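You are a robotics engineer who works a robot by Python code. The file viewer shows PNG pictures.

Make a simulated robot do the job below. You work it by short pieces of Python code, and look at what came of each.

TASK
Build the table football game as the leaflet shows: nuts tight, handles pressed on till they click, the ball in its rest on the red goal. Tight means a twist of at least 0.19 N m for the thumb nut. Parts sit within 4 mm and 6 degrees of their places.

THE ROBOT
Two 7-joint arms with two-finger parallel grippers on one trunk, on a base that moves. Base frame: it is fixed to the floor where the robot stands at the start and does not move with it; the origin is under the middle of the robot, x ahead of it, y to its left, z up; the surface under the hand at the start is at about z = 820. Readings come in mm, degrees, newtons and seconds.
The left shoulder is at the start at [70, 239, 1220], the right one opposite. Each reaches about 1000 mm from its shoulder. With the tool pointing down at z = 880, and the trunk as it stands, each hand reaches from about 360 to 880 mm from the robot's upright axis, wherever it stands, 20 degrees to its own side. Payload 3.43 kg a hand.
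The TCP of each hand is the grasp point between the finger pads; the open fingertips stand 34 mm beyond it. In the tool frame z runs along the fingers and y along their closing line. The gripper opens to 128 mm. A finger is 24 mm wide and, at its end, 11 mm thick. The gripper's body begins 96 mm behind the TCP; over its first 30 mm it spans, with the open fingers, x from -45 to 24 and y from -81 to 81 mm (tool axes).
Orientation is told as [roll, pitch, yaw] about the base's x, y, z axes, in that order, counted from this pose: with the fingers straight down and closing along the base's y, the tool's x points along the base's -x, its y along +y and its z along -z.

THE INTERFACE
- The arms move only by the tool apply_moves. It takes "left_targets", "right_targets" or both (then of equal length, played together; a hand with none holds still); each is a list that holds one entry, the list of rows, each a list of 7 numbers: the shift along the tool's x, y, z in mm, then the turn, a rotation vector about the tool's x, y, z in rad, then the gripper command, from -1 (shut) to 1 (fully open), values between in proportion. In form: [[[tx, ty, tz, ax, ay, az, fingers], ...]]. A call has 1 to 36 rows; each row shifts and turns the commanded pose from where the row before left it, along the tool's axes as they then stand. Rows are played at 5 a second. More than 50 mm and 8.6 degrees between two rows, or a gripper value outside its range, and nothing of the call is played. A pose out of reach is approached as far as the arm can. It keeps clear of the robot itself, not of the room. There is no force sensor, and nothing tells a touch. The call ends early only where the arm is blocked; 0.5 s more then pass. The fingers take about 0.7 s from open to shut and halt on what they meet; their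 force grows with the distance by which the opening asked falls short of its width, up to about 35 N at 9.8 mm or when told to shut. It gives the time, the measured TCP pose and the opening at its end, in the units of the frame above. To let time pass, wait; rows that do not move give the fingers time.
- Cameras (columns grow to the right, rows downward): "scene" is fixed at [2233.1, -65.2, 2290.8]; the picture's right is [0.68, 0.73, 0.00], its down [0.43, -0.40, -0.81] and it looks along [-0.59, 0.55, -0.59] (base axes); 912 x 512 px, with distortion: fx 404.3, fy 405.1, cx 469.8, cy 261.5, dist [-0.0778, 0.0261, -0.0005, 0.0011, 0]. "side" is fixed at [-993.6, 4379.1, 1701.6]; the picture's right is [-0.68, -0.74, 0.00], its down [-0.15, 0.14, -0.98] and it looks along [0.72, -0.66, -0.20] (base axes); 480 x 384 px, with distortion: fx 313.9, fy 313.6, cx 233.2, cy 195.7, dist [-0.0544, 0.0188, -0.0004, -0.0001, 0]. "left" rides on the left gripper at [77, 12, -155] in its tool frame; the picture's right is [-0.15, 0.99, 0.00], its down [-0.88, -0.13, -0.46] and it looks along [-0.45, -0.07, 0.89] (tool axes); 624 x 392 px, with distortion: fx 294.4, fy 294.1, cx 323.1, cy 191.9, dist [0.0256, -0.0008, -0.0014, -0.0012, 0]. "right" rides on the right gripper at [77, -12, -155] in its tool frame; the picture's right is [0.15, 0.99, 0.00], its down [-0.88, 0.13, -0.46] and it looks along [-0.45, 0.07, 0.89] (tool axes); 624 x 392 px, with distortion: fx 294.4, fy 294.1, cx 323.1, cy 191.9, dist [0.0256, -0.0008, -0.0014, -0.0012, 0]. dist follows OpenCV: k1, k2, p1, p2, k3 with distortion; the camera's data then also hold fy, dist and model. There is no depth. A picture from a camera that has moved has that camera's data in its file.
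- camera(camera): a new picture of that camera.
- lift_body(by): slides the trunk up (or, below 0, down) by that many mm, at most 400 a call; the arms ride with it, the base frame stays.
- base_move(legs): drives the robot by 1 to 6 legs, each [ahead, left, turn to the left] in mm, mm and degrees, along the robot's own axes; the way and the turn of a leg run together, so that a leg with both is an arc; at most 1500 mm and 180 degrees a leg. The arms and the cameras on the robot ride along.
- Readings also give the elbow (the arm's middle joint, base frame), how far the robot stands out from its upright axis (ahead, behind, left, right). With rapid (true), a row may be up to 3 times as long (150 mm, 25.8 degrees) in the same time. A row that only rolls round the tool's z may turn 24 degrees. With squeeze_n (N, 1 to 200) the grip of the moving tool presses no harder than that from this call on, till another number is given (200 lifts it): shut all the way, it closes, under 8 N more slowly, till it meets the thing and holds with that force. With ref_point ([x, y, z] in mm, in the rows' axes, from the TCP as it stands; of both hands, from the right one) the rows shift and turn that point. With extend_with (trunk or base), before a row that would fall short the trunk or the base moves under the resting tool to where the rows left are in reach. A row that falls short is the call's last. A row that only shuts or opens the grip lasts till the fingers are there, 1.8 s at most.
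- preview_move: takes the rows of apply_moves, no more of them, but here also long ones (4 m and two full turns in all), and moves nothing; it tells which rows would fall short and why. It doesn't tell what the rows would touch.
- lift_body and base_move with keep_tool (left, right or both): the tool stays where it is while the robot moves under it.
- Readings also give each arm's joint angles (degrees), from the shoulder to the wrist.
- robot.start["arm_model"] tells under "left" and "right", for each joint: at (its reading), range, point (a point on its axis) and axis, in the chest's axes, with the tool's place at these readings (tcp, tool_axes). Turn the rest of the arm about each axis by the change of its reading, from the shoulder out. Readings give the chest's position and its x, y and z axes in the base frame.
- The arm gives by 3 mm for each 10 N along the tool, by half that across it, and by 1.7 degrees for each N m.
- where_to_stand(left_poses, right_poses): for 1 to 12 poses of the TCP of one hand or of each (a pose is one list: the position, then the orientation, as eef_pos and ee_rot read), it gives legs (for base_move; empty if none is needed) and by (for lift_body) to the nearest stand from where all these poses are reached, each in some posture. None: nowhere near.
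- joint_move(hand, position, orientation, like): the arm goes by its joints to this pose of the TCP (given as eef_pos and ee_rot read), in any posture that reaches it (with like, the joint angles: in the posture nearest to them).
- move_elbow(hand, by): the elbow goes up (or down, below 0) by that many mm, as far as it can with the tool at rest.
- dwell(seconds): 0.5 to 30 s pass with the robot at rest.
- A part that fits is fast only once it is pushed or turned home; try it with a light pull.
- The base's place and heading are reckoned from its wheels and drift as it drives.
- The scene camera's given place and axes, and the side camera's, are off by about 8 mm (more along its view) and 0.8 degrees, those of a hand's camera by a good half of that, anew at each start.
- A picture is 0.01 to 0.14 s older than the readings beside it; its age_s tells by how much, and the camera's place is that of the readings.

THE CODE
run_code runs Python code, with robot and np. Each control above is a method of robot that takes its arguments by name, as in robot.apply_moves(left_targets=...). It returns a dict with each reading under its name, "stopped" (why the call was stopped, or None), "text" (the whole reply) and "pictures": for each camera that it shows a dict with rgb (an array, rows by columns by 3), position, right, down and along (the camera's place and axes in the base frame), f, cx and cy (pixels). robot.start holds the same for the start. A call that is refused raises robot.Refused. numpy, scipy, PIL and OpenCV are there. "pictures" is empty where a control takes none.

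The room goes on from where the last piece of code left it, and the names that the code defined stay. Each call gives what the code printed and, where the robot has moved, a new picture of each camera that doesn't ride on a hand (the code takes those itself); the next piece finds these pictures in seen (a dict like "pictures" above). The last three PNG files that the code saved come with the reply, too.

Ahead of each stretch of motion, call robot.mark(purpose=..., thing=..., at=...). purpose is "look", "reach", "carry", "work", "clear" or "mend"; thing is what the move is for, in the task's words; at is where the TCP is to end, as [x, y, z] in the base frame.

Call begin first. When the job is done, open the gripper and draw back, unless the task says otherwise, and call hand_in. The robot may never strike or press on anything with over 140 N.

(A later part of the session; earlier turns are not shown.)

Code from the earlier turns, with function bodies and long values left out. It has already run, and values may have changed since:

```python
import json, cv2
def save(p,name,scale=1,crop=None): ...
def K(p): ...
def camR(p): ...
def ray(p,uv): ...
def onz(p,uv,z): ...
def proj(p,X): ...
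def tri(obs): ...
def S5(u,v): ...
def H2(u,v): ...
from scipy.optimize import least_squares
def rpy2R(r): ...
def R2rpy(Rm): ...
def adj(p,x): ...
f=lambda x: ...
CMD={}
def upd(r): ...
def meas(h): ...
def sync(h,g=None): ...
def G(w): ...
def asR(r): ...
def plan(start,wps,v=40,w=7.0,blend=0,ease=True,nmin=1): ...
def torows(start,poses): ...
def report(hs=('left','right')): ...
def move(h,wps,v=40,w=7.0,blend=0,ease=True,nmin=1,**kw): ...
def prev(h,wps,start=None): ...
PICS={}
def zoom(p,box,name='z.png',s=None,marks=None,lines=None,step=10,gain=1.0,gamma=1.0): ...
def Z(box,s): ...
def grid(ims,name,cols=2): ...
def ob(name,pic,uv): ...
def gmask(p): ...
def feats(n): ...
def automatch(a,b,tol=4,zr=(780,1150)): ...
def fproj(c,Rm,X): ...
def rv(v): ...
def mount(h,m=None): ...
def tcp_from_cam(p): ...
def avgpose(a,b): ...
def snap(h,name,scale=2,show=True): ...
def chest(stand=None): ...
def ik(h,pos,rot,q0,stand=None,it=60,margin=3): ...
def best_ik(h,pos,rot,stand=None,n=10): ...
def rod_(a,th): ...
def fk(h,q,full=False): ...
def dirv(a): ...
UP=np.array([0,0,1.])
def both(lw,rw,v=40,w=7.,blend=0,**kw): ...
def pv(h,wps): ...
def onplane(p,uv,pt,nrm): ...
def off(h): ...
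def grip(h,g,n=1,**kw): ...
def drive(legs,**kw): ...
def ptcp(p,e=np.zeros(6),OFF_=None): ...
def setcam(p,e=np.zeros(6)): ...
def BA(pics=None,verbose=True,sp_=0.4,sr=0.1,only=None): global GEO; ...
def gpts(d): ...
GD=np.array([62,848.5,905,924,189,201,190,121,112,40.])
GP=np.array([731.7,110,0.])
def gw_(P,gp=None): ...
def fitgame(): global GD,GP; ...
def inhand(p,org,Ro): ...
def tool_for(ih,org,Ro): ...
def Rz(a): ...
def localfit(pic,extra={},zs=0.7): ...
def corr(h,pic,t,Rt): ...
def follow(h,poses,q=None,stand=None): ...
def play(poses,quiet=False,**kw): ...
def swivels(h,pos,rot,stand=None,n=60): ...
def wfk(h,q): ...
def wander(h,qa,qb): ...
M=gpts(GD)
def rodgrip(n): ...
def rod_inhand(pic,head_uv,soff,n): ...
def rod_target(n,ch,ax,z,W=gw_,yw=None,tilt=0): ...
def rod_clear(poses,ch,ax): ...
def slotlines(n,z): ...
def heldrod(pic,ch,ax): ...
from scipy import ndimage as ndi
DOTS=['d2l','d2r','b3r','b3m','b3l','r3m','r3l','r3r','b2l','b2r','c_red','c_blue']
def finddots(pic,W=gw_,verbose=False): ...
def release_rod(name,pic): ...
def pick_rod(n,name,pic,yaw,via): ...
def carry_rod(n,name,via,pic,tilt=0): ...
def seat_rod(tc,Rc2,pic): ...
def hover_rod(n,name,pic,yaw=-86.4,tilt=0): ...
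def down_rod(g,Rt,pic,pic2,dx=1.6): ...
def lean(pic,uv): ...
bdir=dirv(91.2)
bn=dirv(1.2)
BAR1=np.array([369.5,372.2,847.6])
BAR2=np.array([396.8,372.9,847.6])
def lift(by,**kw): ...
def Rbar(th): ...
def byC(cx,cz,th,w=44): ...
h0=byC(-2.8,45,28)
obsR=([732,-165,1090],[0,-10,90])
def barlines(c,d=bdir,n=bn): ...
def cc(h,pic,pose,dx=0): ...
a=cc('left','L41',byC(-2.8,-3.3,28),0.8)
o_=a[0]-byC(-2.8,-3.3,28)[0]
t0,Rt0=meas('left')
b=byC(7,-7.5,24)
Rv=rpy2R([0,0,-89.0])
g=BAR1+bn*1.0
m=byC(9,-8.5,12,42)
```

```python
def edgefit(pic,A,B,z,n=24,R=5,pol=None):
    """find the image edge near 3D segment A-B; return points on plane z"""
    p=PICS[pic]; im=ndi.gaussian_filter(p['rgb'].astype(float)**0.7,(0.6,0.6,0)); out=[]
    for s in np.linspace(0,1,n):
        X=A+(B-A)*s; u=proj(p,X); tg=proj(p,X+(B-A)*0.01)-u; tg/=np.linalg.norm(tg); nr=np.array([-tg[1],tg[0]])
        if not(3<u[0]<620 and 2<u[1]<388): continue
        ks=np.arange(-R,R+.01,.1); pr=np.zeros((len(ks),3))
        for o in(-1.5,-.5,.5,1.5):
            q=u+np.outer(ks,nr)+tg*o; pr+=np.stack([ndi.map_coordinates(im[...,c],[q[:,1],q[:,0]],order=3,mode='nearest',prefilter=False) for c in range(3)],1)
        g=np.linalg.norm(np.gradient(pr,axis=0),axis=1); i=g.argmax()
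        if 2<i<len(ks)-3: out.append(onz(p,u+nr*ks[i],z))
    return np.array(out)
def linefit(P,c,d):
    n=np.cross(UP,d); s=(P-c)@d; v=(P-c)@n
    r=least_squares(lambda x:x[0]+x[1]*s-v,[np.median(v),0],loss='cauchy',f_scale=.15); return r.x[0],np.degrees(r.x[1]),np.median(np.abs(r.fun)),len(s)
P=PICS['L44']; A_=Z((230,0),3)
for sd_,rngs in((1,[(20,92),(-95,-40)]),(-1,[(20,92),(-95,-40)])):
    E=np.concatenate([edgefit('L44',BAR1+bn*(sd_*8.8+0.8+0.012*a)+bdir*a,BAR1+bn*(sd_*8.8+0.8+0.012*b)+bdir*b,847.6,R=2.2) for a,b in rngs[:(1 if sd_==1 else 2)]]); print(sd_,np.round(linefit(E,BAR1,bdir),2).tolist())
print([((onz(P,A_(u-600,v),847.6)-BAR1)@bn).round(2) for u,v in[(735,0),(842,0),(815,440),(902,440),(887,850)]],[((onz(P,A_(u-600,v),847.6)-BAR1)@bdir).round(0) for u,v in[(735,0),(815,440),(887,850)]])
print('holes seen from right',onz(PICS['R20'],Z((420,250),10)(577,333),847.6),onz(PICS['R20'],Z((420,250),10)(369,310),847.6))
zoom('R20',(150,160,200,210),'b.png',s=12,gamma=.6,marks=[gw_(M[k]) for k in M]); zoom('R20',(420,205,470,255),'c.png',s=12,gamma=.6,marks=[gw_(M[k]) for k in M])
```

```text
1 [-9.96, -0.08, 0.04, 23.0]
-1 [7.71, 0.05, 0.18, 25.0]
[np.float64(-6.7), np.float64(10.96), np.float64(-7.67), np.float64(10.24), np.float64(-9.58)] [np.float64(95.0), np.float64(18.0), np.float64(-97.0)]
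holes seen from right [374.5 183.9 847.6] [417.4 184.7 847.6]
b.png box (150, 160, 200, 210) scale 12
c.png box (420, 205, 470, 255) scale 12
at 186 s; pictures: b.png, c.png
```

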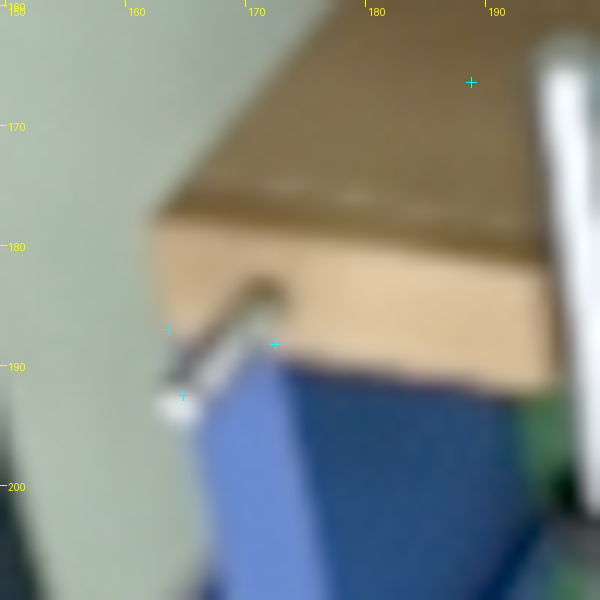

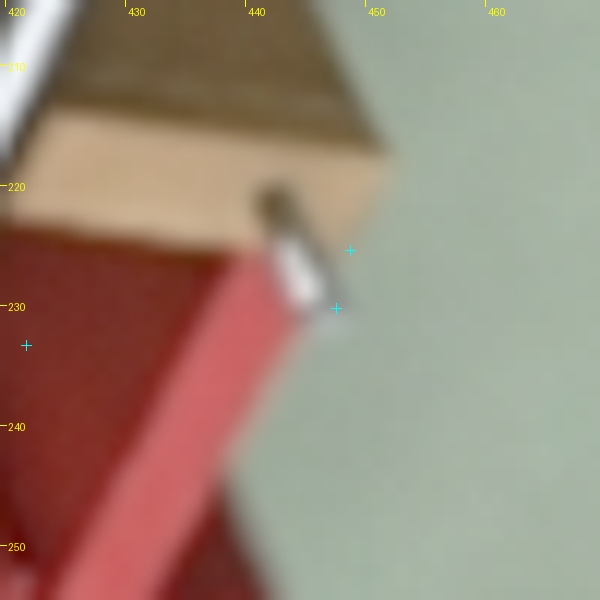

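```python
t0,Rt0=PICS['L44']['T']; IH=inhand(PICS['L44'],BAR1+bn*1.1+bdir*0.5,Rz(91.2-0.4+90+90)); print(IH[0],R2rpy(tool_for(IH,np.zeros(3),Rz(0))[1]))
t,Rt=tool_for(IH,gw_((0,-121,940.5)),Rz(GP[2])); print(t)
p0=CMD['left'][0].copy()
wps=[(p0+UP*30,None),([455,365,985],Rbar(18)),([620,210,1030],[-5,4,-50]),(t+[-5,5,45],Rt),(t,Rt,None,15)]
ps=plan(CMD['left'],wps,35,6,40)
E=np.array([[p+Rm@(IH[0]+IH[1]@[s,0,-10]) for s in(-202,202)] for p,Rm,_ in ps]); print(E.reshape(len(ps),6).round(0)[::2])
r=robot.preview_move(left_targets=[torows(CMD['left'],ps)]); print(len(ps),r['text'])
```

```text
[ 0.4 -0.4 27.1] [0.3 0.2 0.2]
[732.4 -10.3 967.6]
[[ 367.  575.  847.  373.  171.  849.]
 [ 397.  571.  899.  403.  168.  901.]
 [ 439.  561.  944.  447.  157.  946.]
 [ 451.  516.  969.  537.  121.  956.]
 [ 463.  457.  986.  626.   88.  964.]
 [ 479.  392. 1001.  712.   63.  975.]
 [ 484.  316. 1003.  779.   41.  978.]
 [ 485.  231.  997.  831.   23.  976.]
 [ 494.  142.  989.  875.   10.  975.]
 [ 511.   50.  981.  911.   -0.  975.]
 [ 526.   -5.  963.  930.   -6.  963.]
 [ 529.  -10.  935.  933.  -11.  935.]]
24 every row is in reach
at 186 s; pictures: scene, side
```

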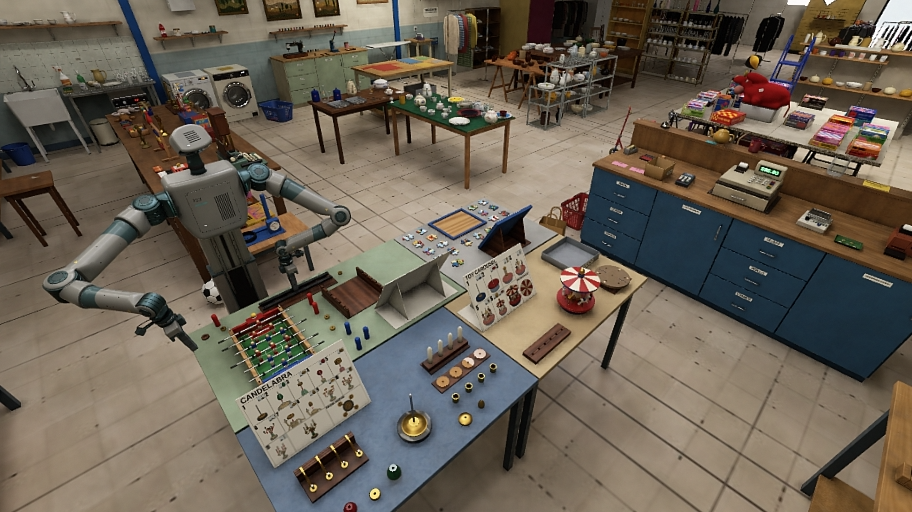

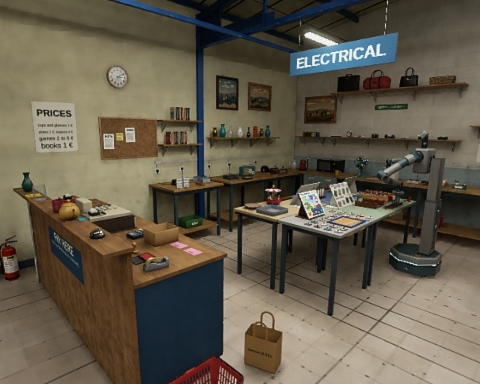

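```python
wps=[(p0+UP*32,None),([462,365,997],Rbar(20)),([620,210,1040],[-5,4,-50]),(t+[-5,5,48],Rt),(t+UP*2,Rt,None,15)]
robot.mark(purpose='carry',thing='strip',at=(t-UP*25).tolist())
move('left',wps,v=35,w=6,blend=40)
p=snap('left','L45',show=False); p=snap('right','R21',show=False)
def heldbar(pic,pts): 
    t0,Rt0=PICS[pic]['T']; return np.array([t0+Rt0@(IH[0]+IH[1]@q) for q in pts])
hb=heldbar('L45',[(-190,0,0),(190,0,0)]); print(hb)
zoom('L45',(170,0,470,300),'a.png',s=4,gamma=.6,lines=[heldbar('L45',[(-202,s,0),(202,s,0)]) for s in(8.8,-8.8)],marks=[gw_(M[k]) for k in M],step=20)
grid([zoom('R21',(140,165,200,225),None,s=11,gamma=.6,marks=hb),zoom('R21',(415,205,475,265),None,s=11,gamma=.6,marks=hb)],'b.png')
```

```text
left pos [732.2  -9.5 968.6] rot [0.4 0.2 0. ] w 16.7 | meas-cmd [-0.2  0.8 -1. ] [ 0.1 -0.  -0.1] J [  71.  -10. -100.   60.   77.  -75.   74.]
t 192.5 stopped None chest [151.2, 157.5, 1441.8]
[[541.9  -9.5 942.2]
 [921.9 -10.9 941.9]]
a.png box (170, 0, 470, 300) scale 4
None box (140, 165, 200, 225) scale 11
None box (415, 205, 475, 265) scale 11
at 193 s; pictures: scene, side, a.png, b.png
```

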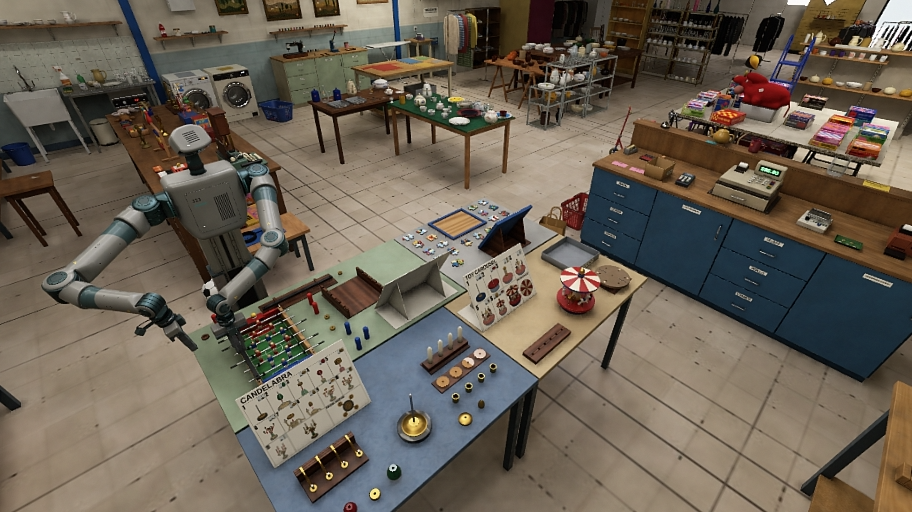

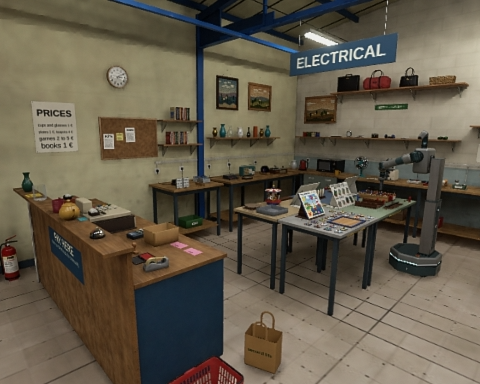

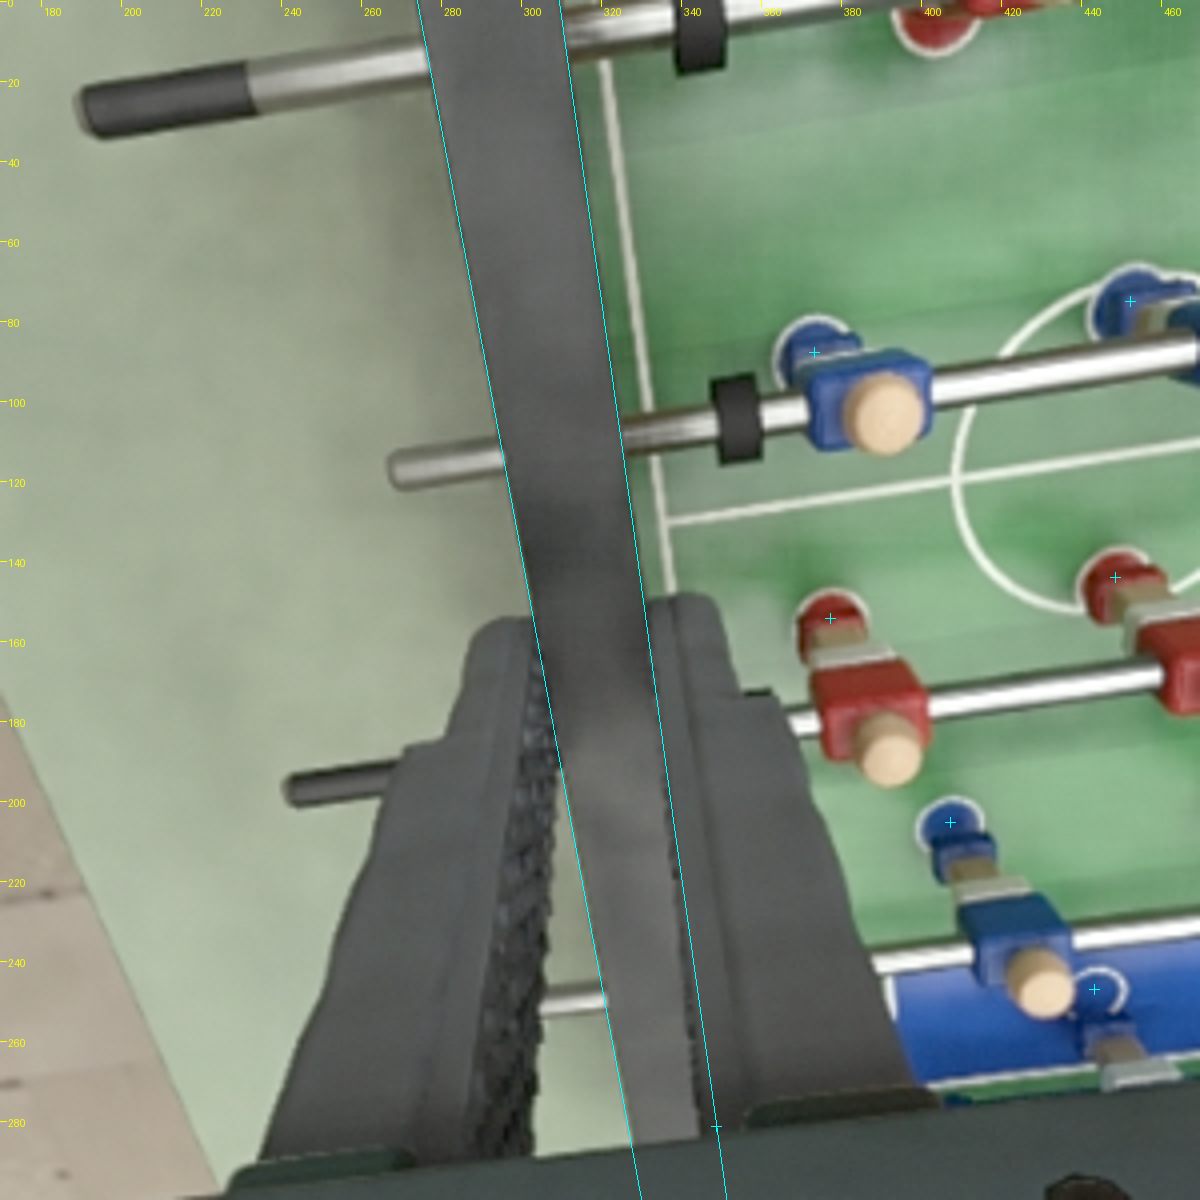

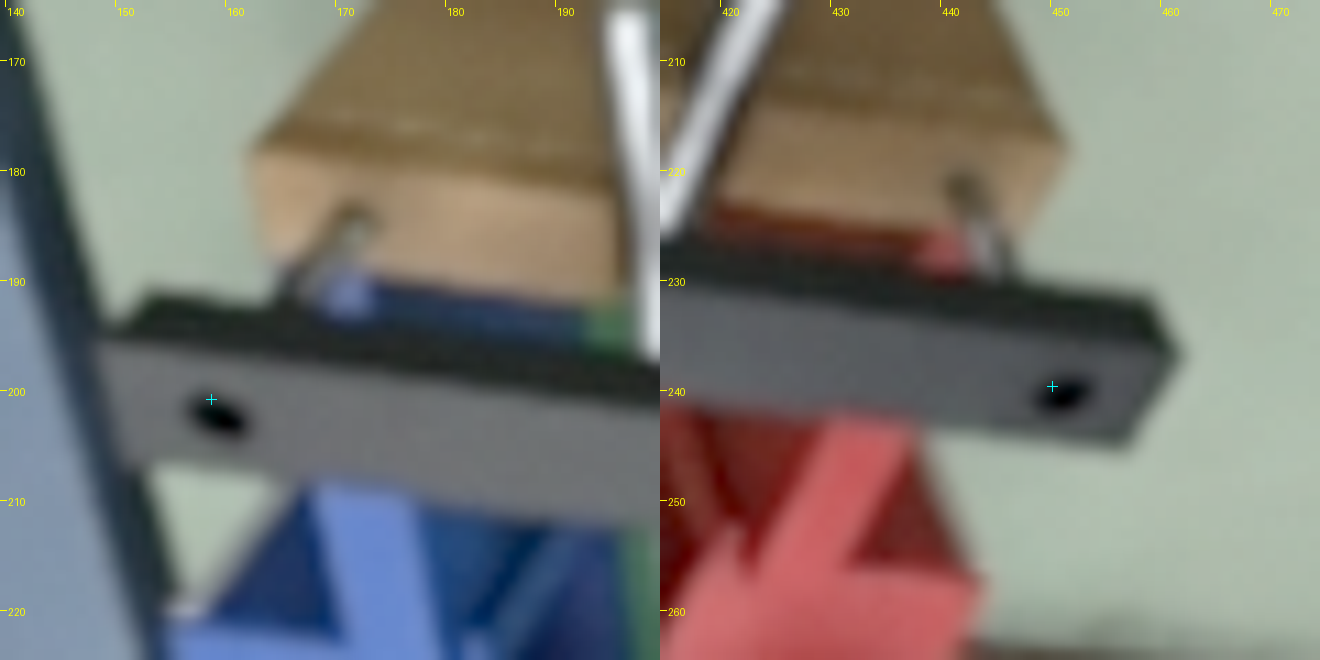

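```python
def shift(pa,pb,box):
    x0,y0,x1,y1=box; f=lambda p,m:cv2.resize(cv2.cvtColor(PICS[p]['rgb'],cv2.COLOR_RGB2GRAY)[y0-m:y1+m,x0-m:x1+m],None,fx=10,fy=10,interpolation=cv2.INTER_CUBIC)
    r=cv2.matchTemplate(f(pb,4),f(pa,0),cv2.TM_CCOEFF_NORMED); j,i=np.unravel_index(r.argmax(),r.shape); return np.array([i,j])/10-4
sf=shift('R20','R21',(158,168,200,188)); sn=shift('R20','R21',(420,205,456,224)); print(sf,sn)
P=PICS['R21']
Sf=onz(P,Z((150,160),12)(179,406)+sf,924.9); Sn=onz(P,Z((420,205),12)(329,320)+sn,924.9)
Sfb=onz(P,Z((150,160),12)(260,297)+sf,905.3); Snb=onz(P,Z((420,205),12)(273,203)+sn,905.3)
Hf=onz(P,Z((140,165),11)(217,415),942); Hn=onz(P,Z((415,205),11)(1063-660,395),942.2)
print('studs',Sn,Sf,Snb,Sfb,'\nholes',Hn,Hf,'\nhole-stud',(Hn-Sn)[:2],(Hf-Sf)[:2])
def ringfit(pic,names,W=gw_):
    p=PICS[pic]; M=gpts(GD); wh=p['rgb'].min(2).astype(float)
    th=np.linspace(0,2*np.pi,72,endpoint=False); C=np.c_[np.cos(th),np.sin(th),0*th]
    for n in names:
        c=W(M[n]); uv=proj(p,c)
        if not(8<uv[0]<616 and 4<uv[1]<388): continue
        rings=[proj(p,c+C*rr) for rr in(8.6,6.6,10.6)]
        def sc_(d):
            v=[ndi.map_coordinates(wh,[g[:,1]+d[1],g[:,0]+d[0]],order=1,mode='nearest') for g in rings]
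            return np.clip(np.minimum(v[0]-v[1],v[0]-v[2]),0,70)
        d=np.array(max([(a,b) for a in np.arange(-3,3.1,.2) for b in np.arange(-3,3.1,.2)],key=lambda d:sc_(d).mean())); fr=(sc_(d)>10).mean(); print(n,d,round(fr,2))
        if fr>0.38: ob(n,pic,uv+d)
ringfit('L45',DOTS); W,yw=localfit('L45')
print('own view: hole-stud',(hb[0]-W((-190,-121,0)))[:2],(hb[1]-W((190,-121,0)))[:2])
E=edgefit('L45',*heldbar('L45',[(-92,-8.8,0),(-20,-8.8,0)]),942,R=2.5); E=np.r_[E,edgefit('L45',*heldbar('L45',[(30,-8.8,0),(90,-8.8,0)]),942,R=2.5)]
E2=edgefit('L45',*heldbar('L45',[(-92,8.8,0),(-20,8.8,0)]),942,R=2.5); c=hb.mean(0); d=(hb[1]-hb[0])/380
print(np.round(linefit(E,c,d),2).tolist(),np.round(linefit(E2,c,d),2).tolist())
```

```text
[0.2 0.5] [-0.4  0.5]
studs [540.6  -7.6 924.9] [922.7  -8.8 924.9] [541.3  -7.9 905.3] [922.5  -9.5 905.3] 
holes [540.   -8.3 942.2] [921.6  -8.7 942. ] 
hole-stud [-0.6 -0.7] [-1.1  0.1]
b3r [-0.2  1.4] 0.54
b3m [-0.2  1.8] 0.51
b3l [-0.6  2.2] 0.53
r3m [-0.4  1.6] 0.47
r3l [-0.6  1.8] 0.61
r3r [0.  1.2] 0.47
b2l [-0.4  1.2] 0.74
b2r [-0.4  1. ] 0.69
c_blue [-0.2  1.2] 0.56
L45 game offset [1.46, -0.24, -0.03, -0.09] res px [ 0.2  0.2 -0.1  0.   0.1 -0.2  0.1 -0.1  0.1 -0.2 -0.1  0.1 -0.1  0.1  0.1  0.1 -0.2 -0.2]
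own view: hole-stud [-1.3  0.6] [-1.3  0.6]
[-8.93, 0.21, 0.07, 48.0] [9.37, 0.16, 0.12, 23.0]
at 193 s; pictures: none, as the robot has not moved
```

```python
t=CMD['left'][0]+[1.0,-0.4,0]; Rt=Rz(-0.15)@CMD['left'][1]
move('left',[(t-UP*3,Rt,None,2),(t-UP*13,Rt,None,3)])
p=snap('left','L46',show=False); p=snap('right','R22',show=False)
hb=heldbar('L46',[(-190,0,0),(190,0,0)]); print(hb)
grid([zoom('R22',(140,165,200,225),None,s=11,gamma=.6,marks=hb),zoom('R22',(415,205,475,265),None,s=11,gamma=.6,marks=hb)],'b.png')
```

```text
left pos [733.3 -10.9 957.5] rot [ 0.4  0.2 -0.1] w 16.7 | meas-cmd [-0.1 -0.2  0.9] [ 0.1 -0.  -0. ] J [  70.  -11. -101.   58.   76.  -74.   73.]
t 194.1 stopped None chest [151.3, 157.3, 1441.8]
[[543.  -10.  930. ]
 [922.9 -12.1 930.1]]
None box (140, 165, 200, 225) scale 11
None box (415, 205, 475, 265) scale 11
at 194 s; pictures: scene, side, b.png
```

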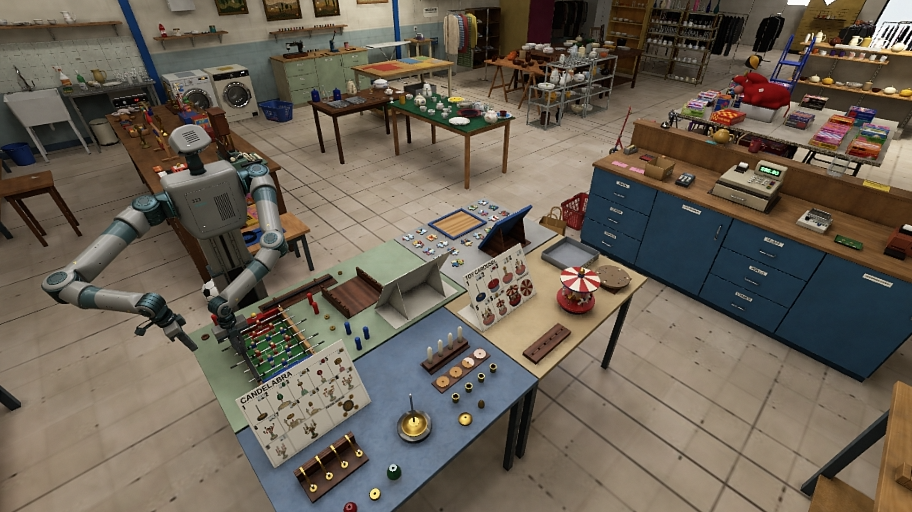

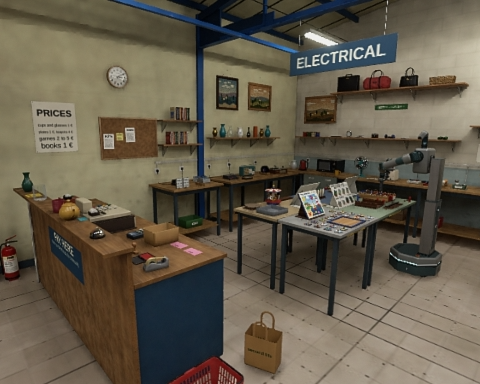

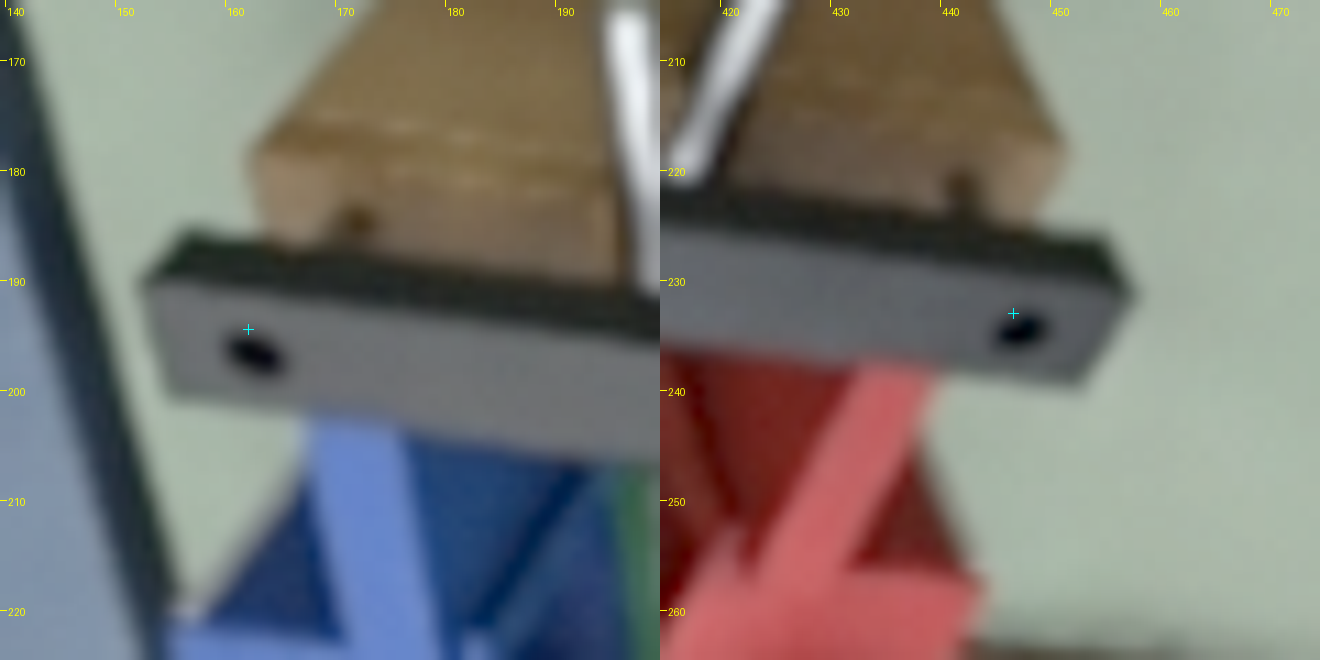

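```python
move('left',[(CMD['left'][0]-UP*16,None,None,5)])
p=snap('left','L47',show=False); p=snap('right','R23',show=False)
hb=heldbar('L47',[(-190,0,0),(190,0,0)]); print(hb)
grid([zoom('R23',(140,165,200,225),None,s=11,gamma=.6),zoom('R23',(415,205,475,265),None,s=11,gamma=.6)],'b.png')
```

```text
left pos [733.9 -10.9 946.5] rot [ 0.5 -0.2  0. ] w 16.9 | meas-cmd [ 0.5 -0.2  5.9] [ 0.2 -0.4  0.1] J [  69.  -11. -101.   56.   75.  -74.   72.]
t 195.4 stopped None chest [149.7, 158.5, 1442.9]
[[542.8  -9.6 918.8]
 [922.8 -11.3 921.1]]
None box (140, 165, 200, 225) scale 11
None box (415, 205, 475, 265) scale 11
at 195 s; pictures: scene, side, b.png
```

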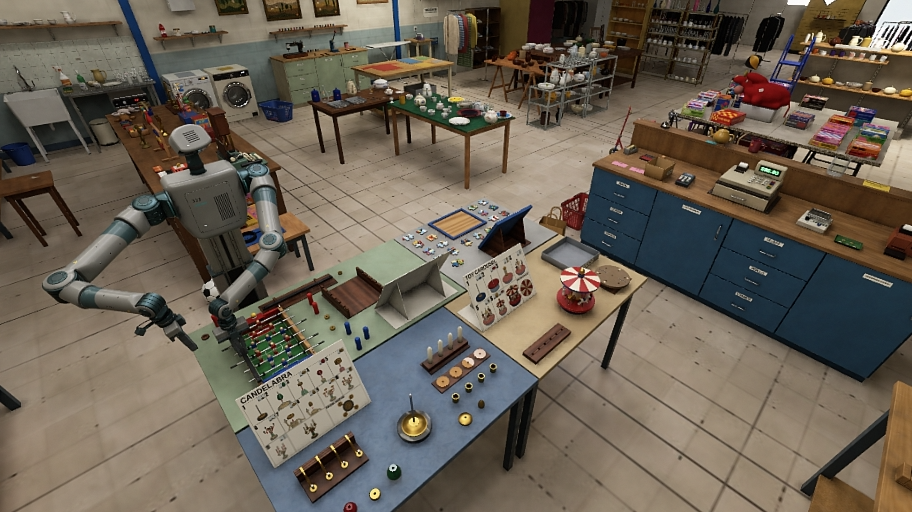

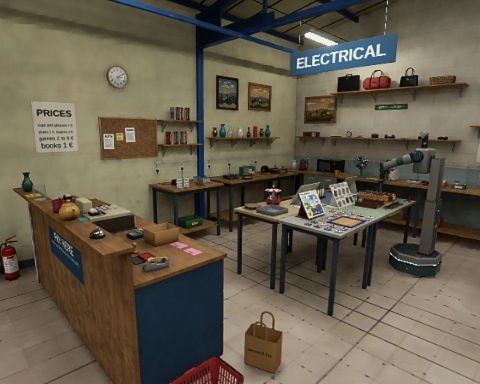

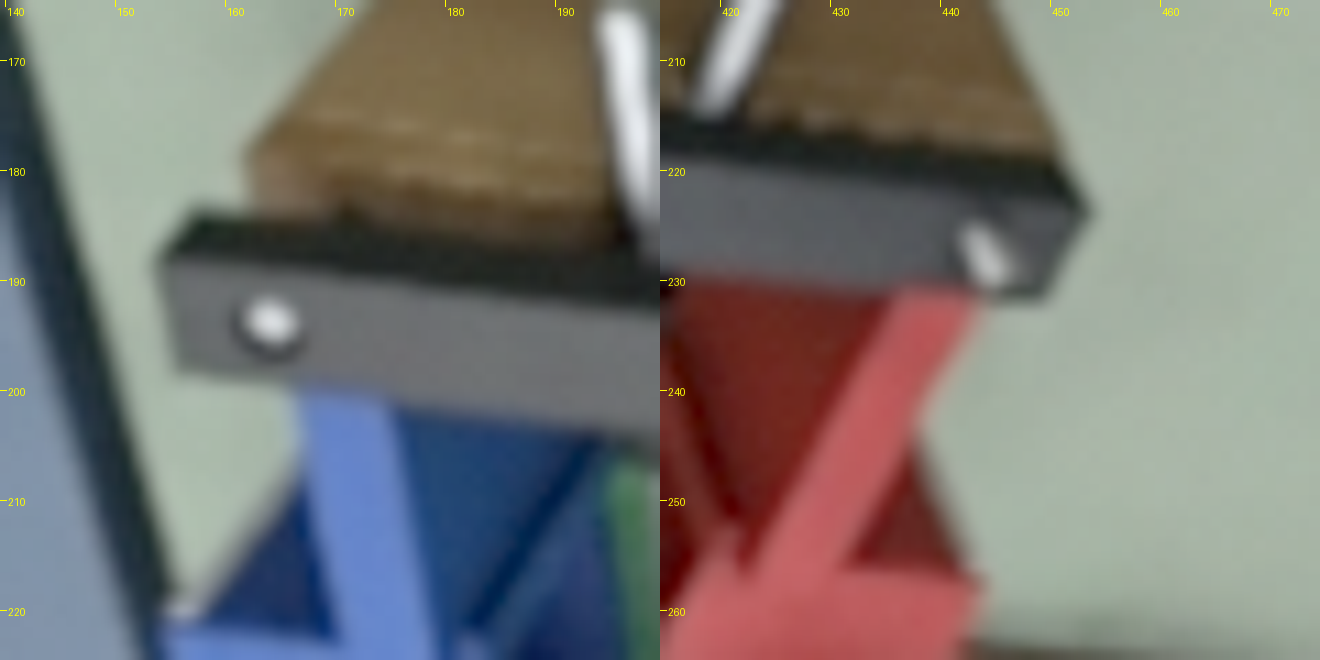

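```python
zoom('R23',(140,140,330,260),'a.png',s=8,gamma=.55); zoom('L47',(170,0,470,300),'b.png',s=4,gamma=.55,step=20)
```

```text
a.png box (140, 140, 330, 260) scale 8
b.png box (170, 0, 470, 300) scale 4
at 195 s; pictures: a.png, b.png
```

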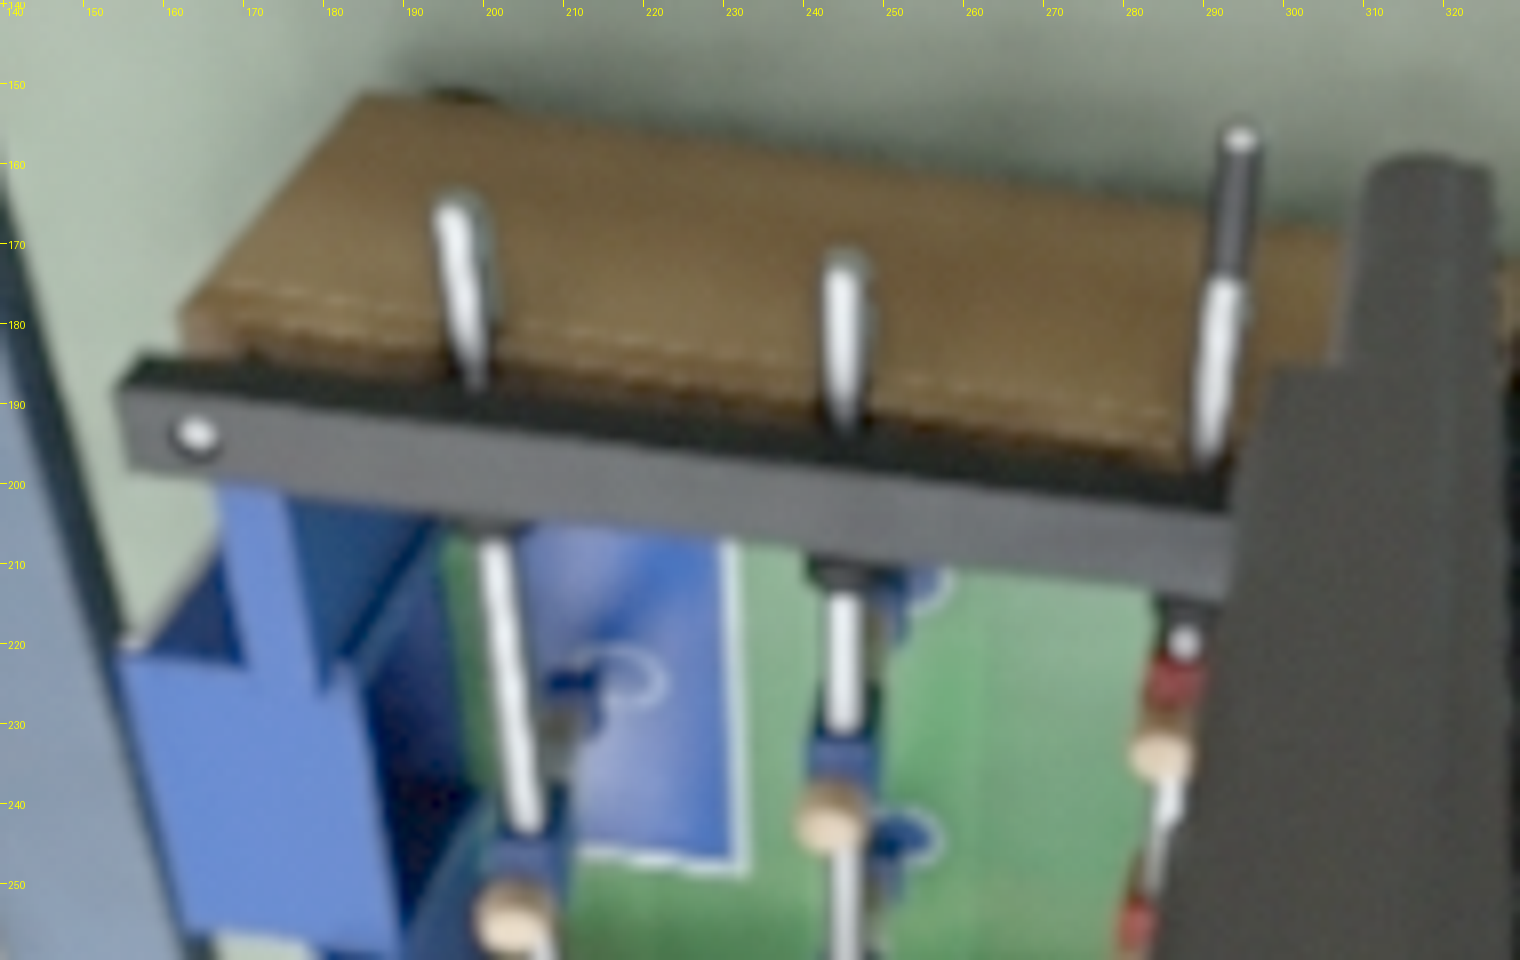

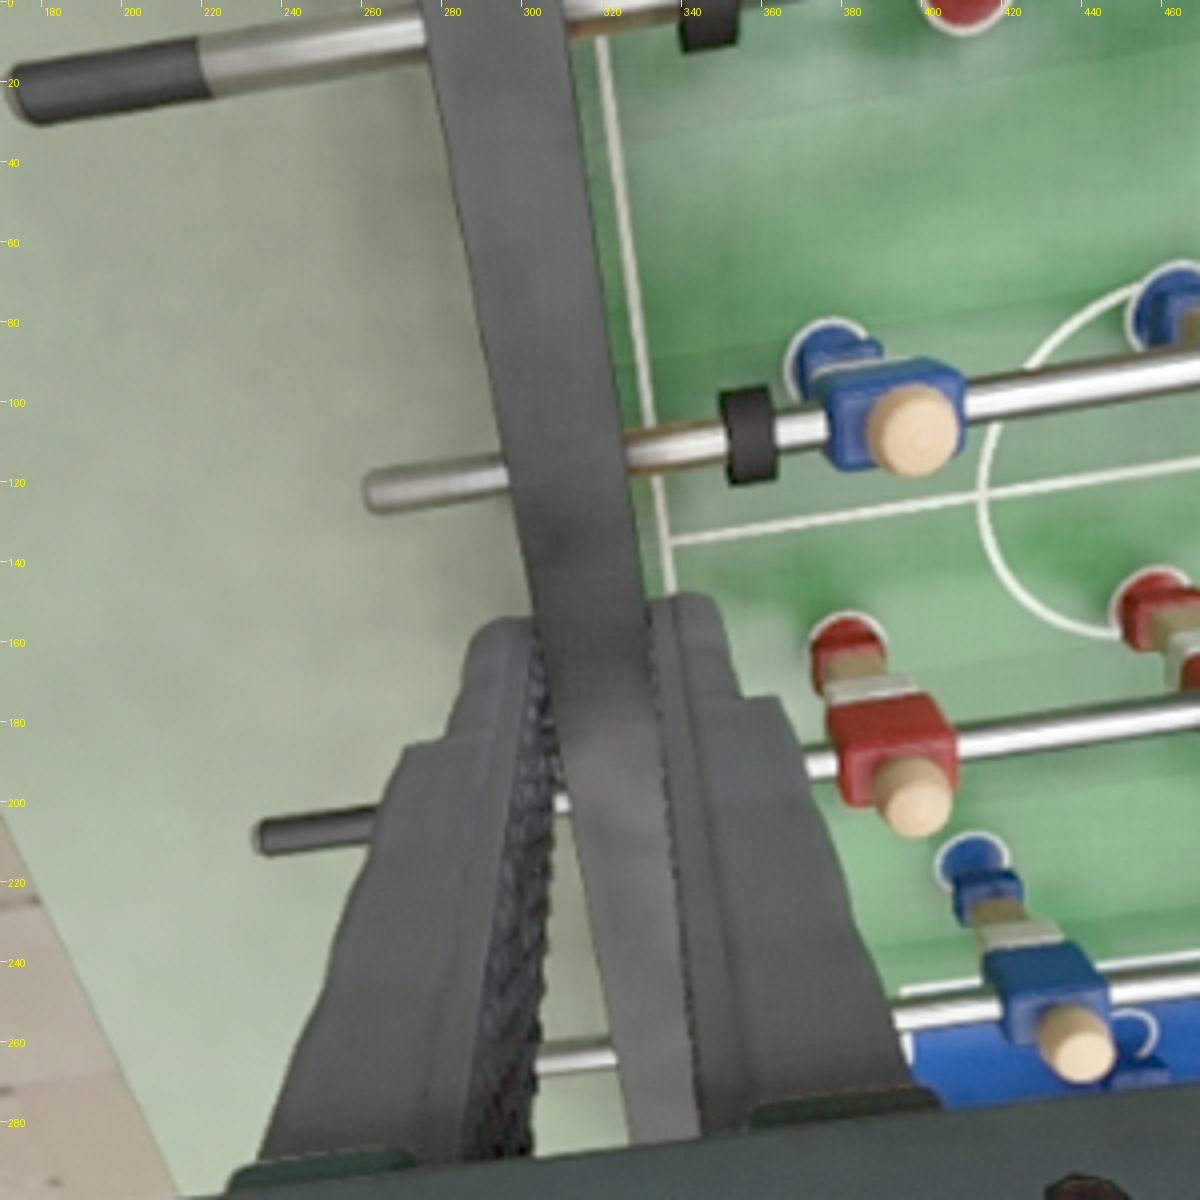

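```python
robot.mark(purpose='clear',thing='strip',at=(CMD['left'][0]+UP*80).tolist())
move('left',[(CMD['left'][0]+UP*4,None,G(32),1.3)],ease=False)
p=snap('right','R24',show=False)
grid([zoom('R24',(140,165,200,225),None,s=11,gamma=.6),zoom('R24',(415,205,475,265),None,s=11,gamma=.6)],'b.png')
```

```text
left pos [732.2 -11.6 944.2] rot [ 0.6  0.2 -0.2] w 32.6 | meas-cmd [-1.2 -0.9 -0.4] [ 0.3 -0.  -0.1] J [  69.  -12. -101.   56.   75.  -74.   72.]
t 196.8 stopped None chest [151.9, 157.2, 1442.0]
None box (140, 165, 200, 225) scale 11
None box (415, 205, 475, 265) scale 11
at 197 s; pictures: scene, side, b.png
```

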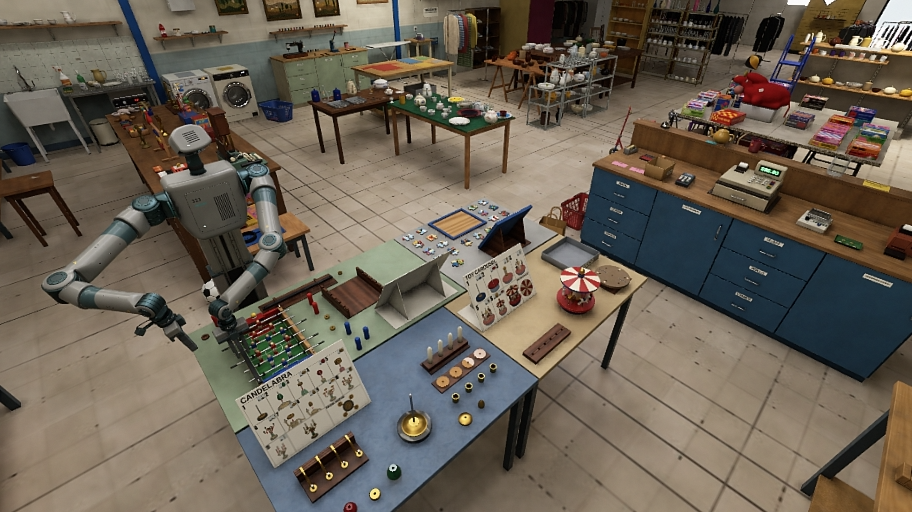

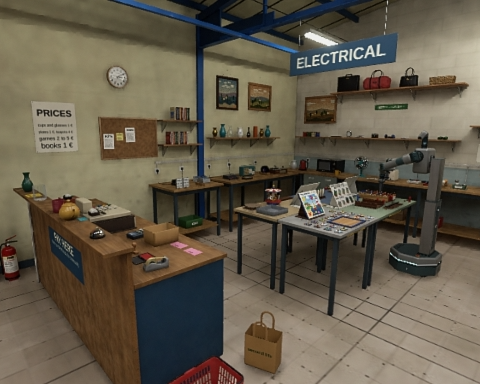

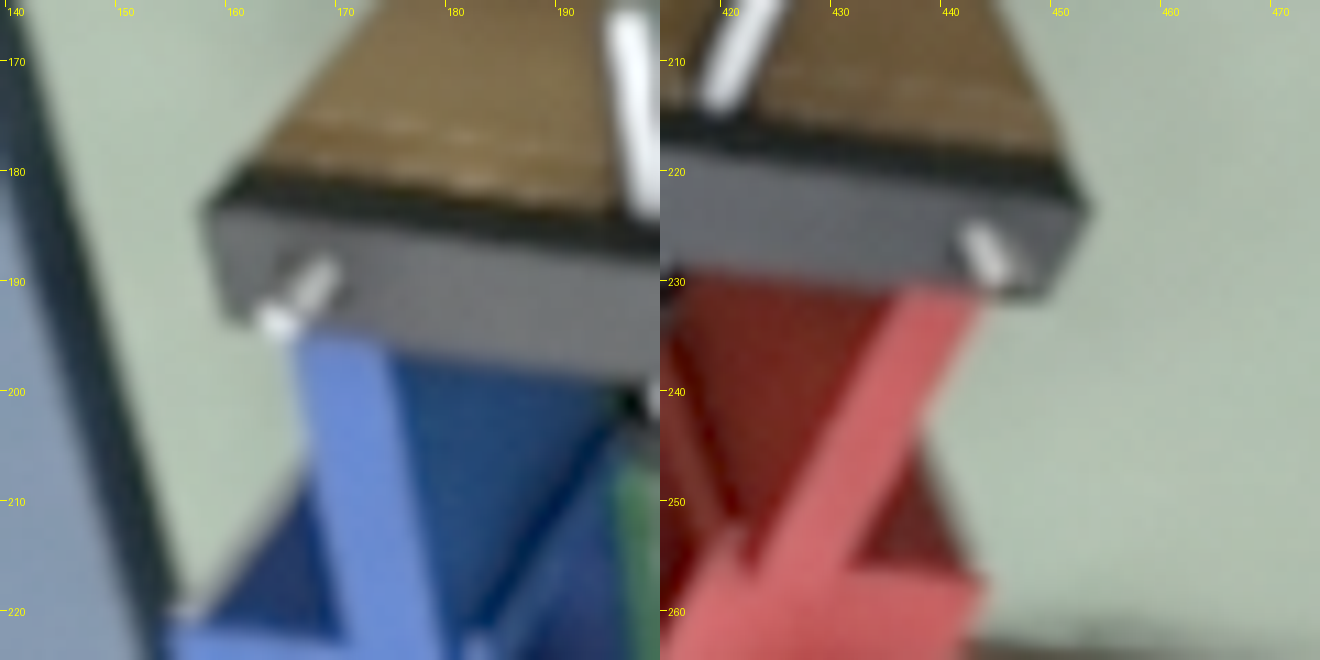

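```python
P=PICS['L44']; A_=Z((230,0),3)
e=[onz(P,A_(u-600,v),847.6) for u,v in[(1000,0),(1103,0),(1030,450),(1115,450),(1122,820)]]; print(np.array(e))
d=e[1]-e[4]; a2=np.degrees(np.arctan2(d[1],d[0])); print(a2); b2d=dirv(a2-0.2); b2n=dirv(a2-90.2)
BAR2=e[3]-b2n*8.9; BAR2=BAR2+b2d*((373.0-BAR2[1])/b2d[1]); print(BAR2,BAR2-b2d*190)
Rv=rpy2R([0,0,a2-180]); g=BAR2.copy(); g[2]=838.0+34
robot.mark(purpose='reach',thing='second strip',at=g.tolist())
p0=CMD['left'][0].copy()
lw=[(p0+UP*70,None),([540,300,1010],[-5,3,-65],G(38)),(g+[8,0,70],Rv),(g+UP*30,Rv,None,20)]
pv('left',lw); pv('right',[([732,77,1090],None)])
a=plan(CMD['left'],lw,40,7,50); n=len(a); b=plan(CMD['right'],[([732,77,1090],None)],nmin=n//2)
play({'left':a,'right':[list(CMD['right'])]*(n-len(b))+b})
p=snap('left','L48',show=False); p=snap('right','R25')
zoom('L48',(200,0,440,300),'a.png',s=3,gamma=.55,lines=barlines(BAR2,b2d,b2n),step=20)
```

```text
[[404.8 461.6 847.6]
 [421.9 459.3 847.6]
 [405.8 382.1 847.6]
 [423.6 379.6 847.6]
 [424.5 276.7 847.6]]
90.79417423994965
[414.7 373.  847.6] [416.7 183.  847.6]
left every row is in reach
right right hand would fall short: row 1 (row 1: the arm would meet the other arm; short by 156.0 mm and 0.0 degrees; the last pose is in reach with the trunk moved by -200.0 mm; with extend_with the robot looks for a place from which the rows are in reach)
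left pos [414.1 374.2 902.3] rot [ -0.1   0.3 -89. ] w 38.1 | meas-cmd [-0.6  1.2  0.3] [0.3 0.1 0.2] J [  61.   43. -126.  135.   32.  -73.   20.]
right pos [ 731.5   78.8 1091.3] rot [ 0.  -9.9 90.1] w 2.9 | meas-cmd [-0.5  1.8  1.3] [-0.1 -0.   0.1] J [ 74.  31. -85. 102.  79. -80. -20.]
t 201.9 stopped None chest [151.4, 160.9, 1442.7]
a.png box (200, 0, 440, 300) scale 3
at 202 s; pictures: scene, side, R25.png, a.png
```

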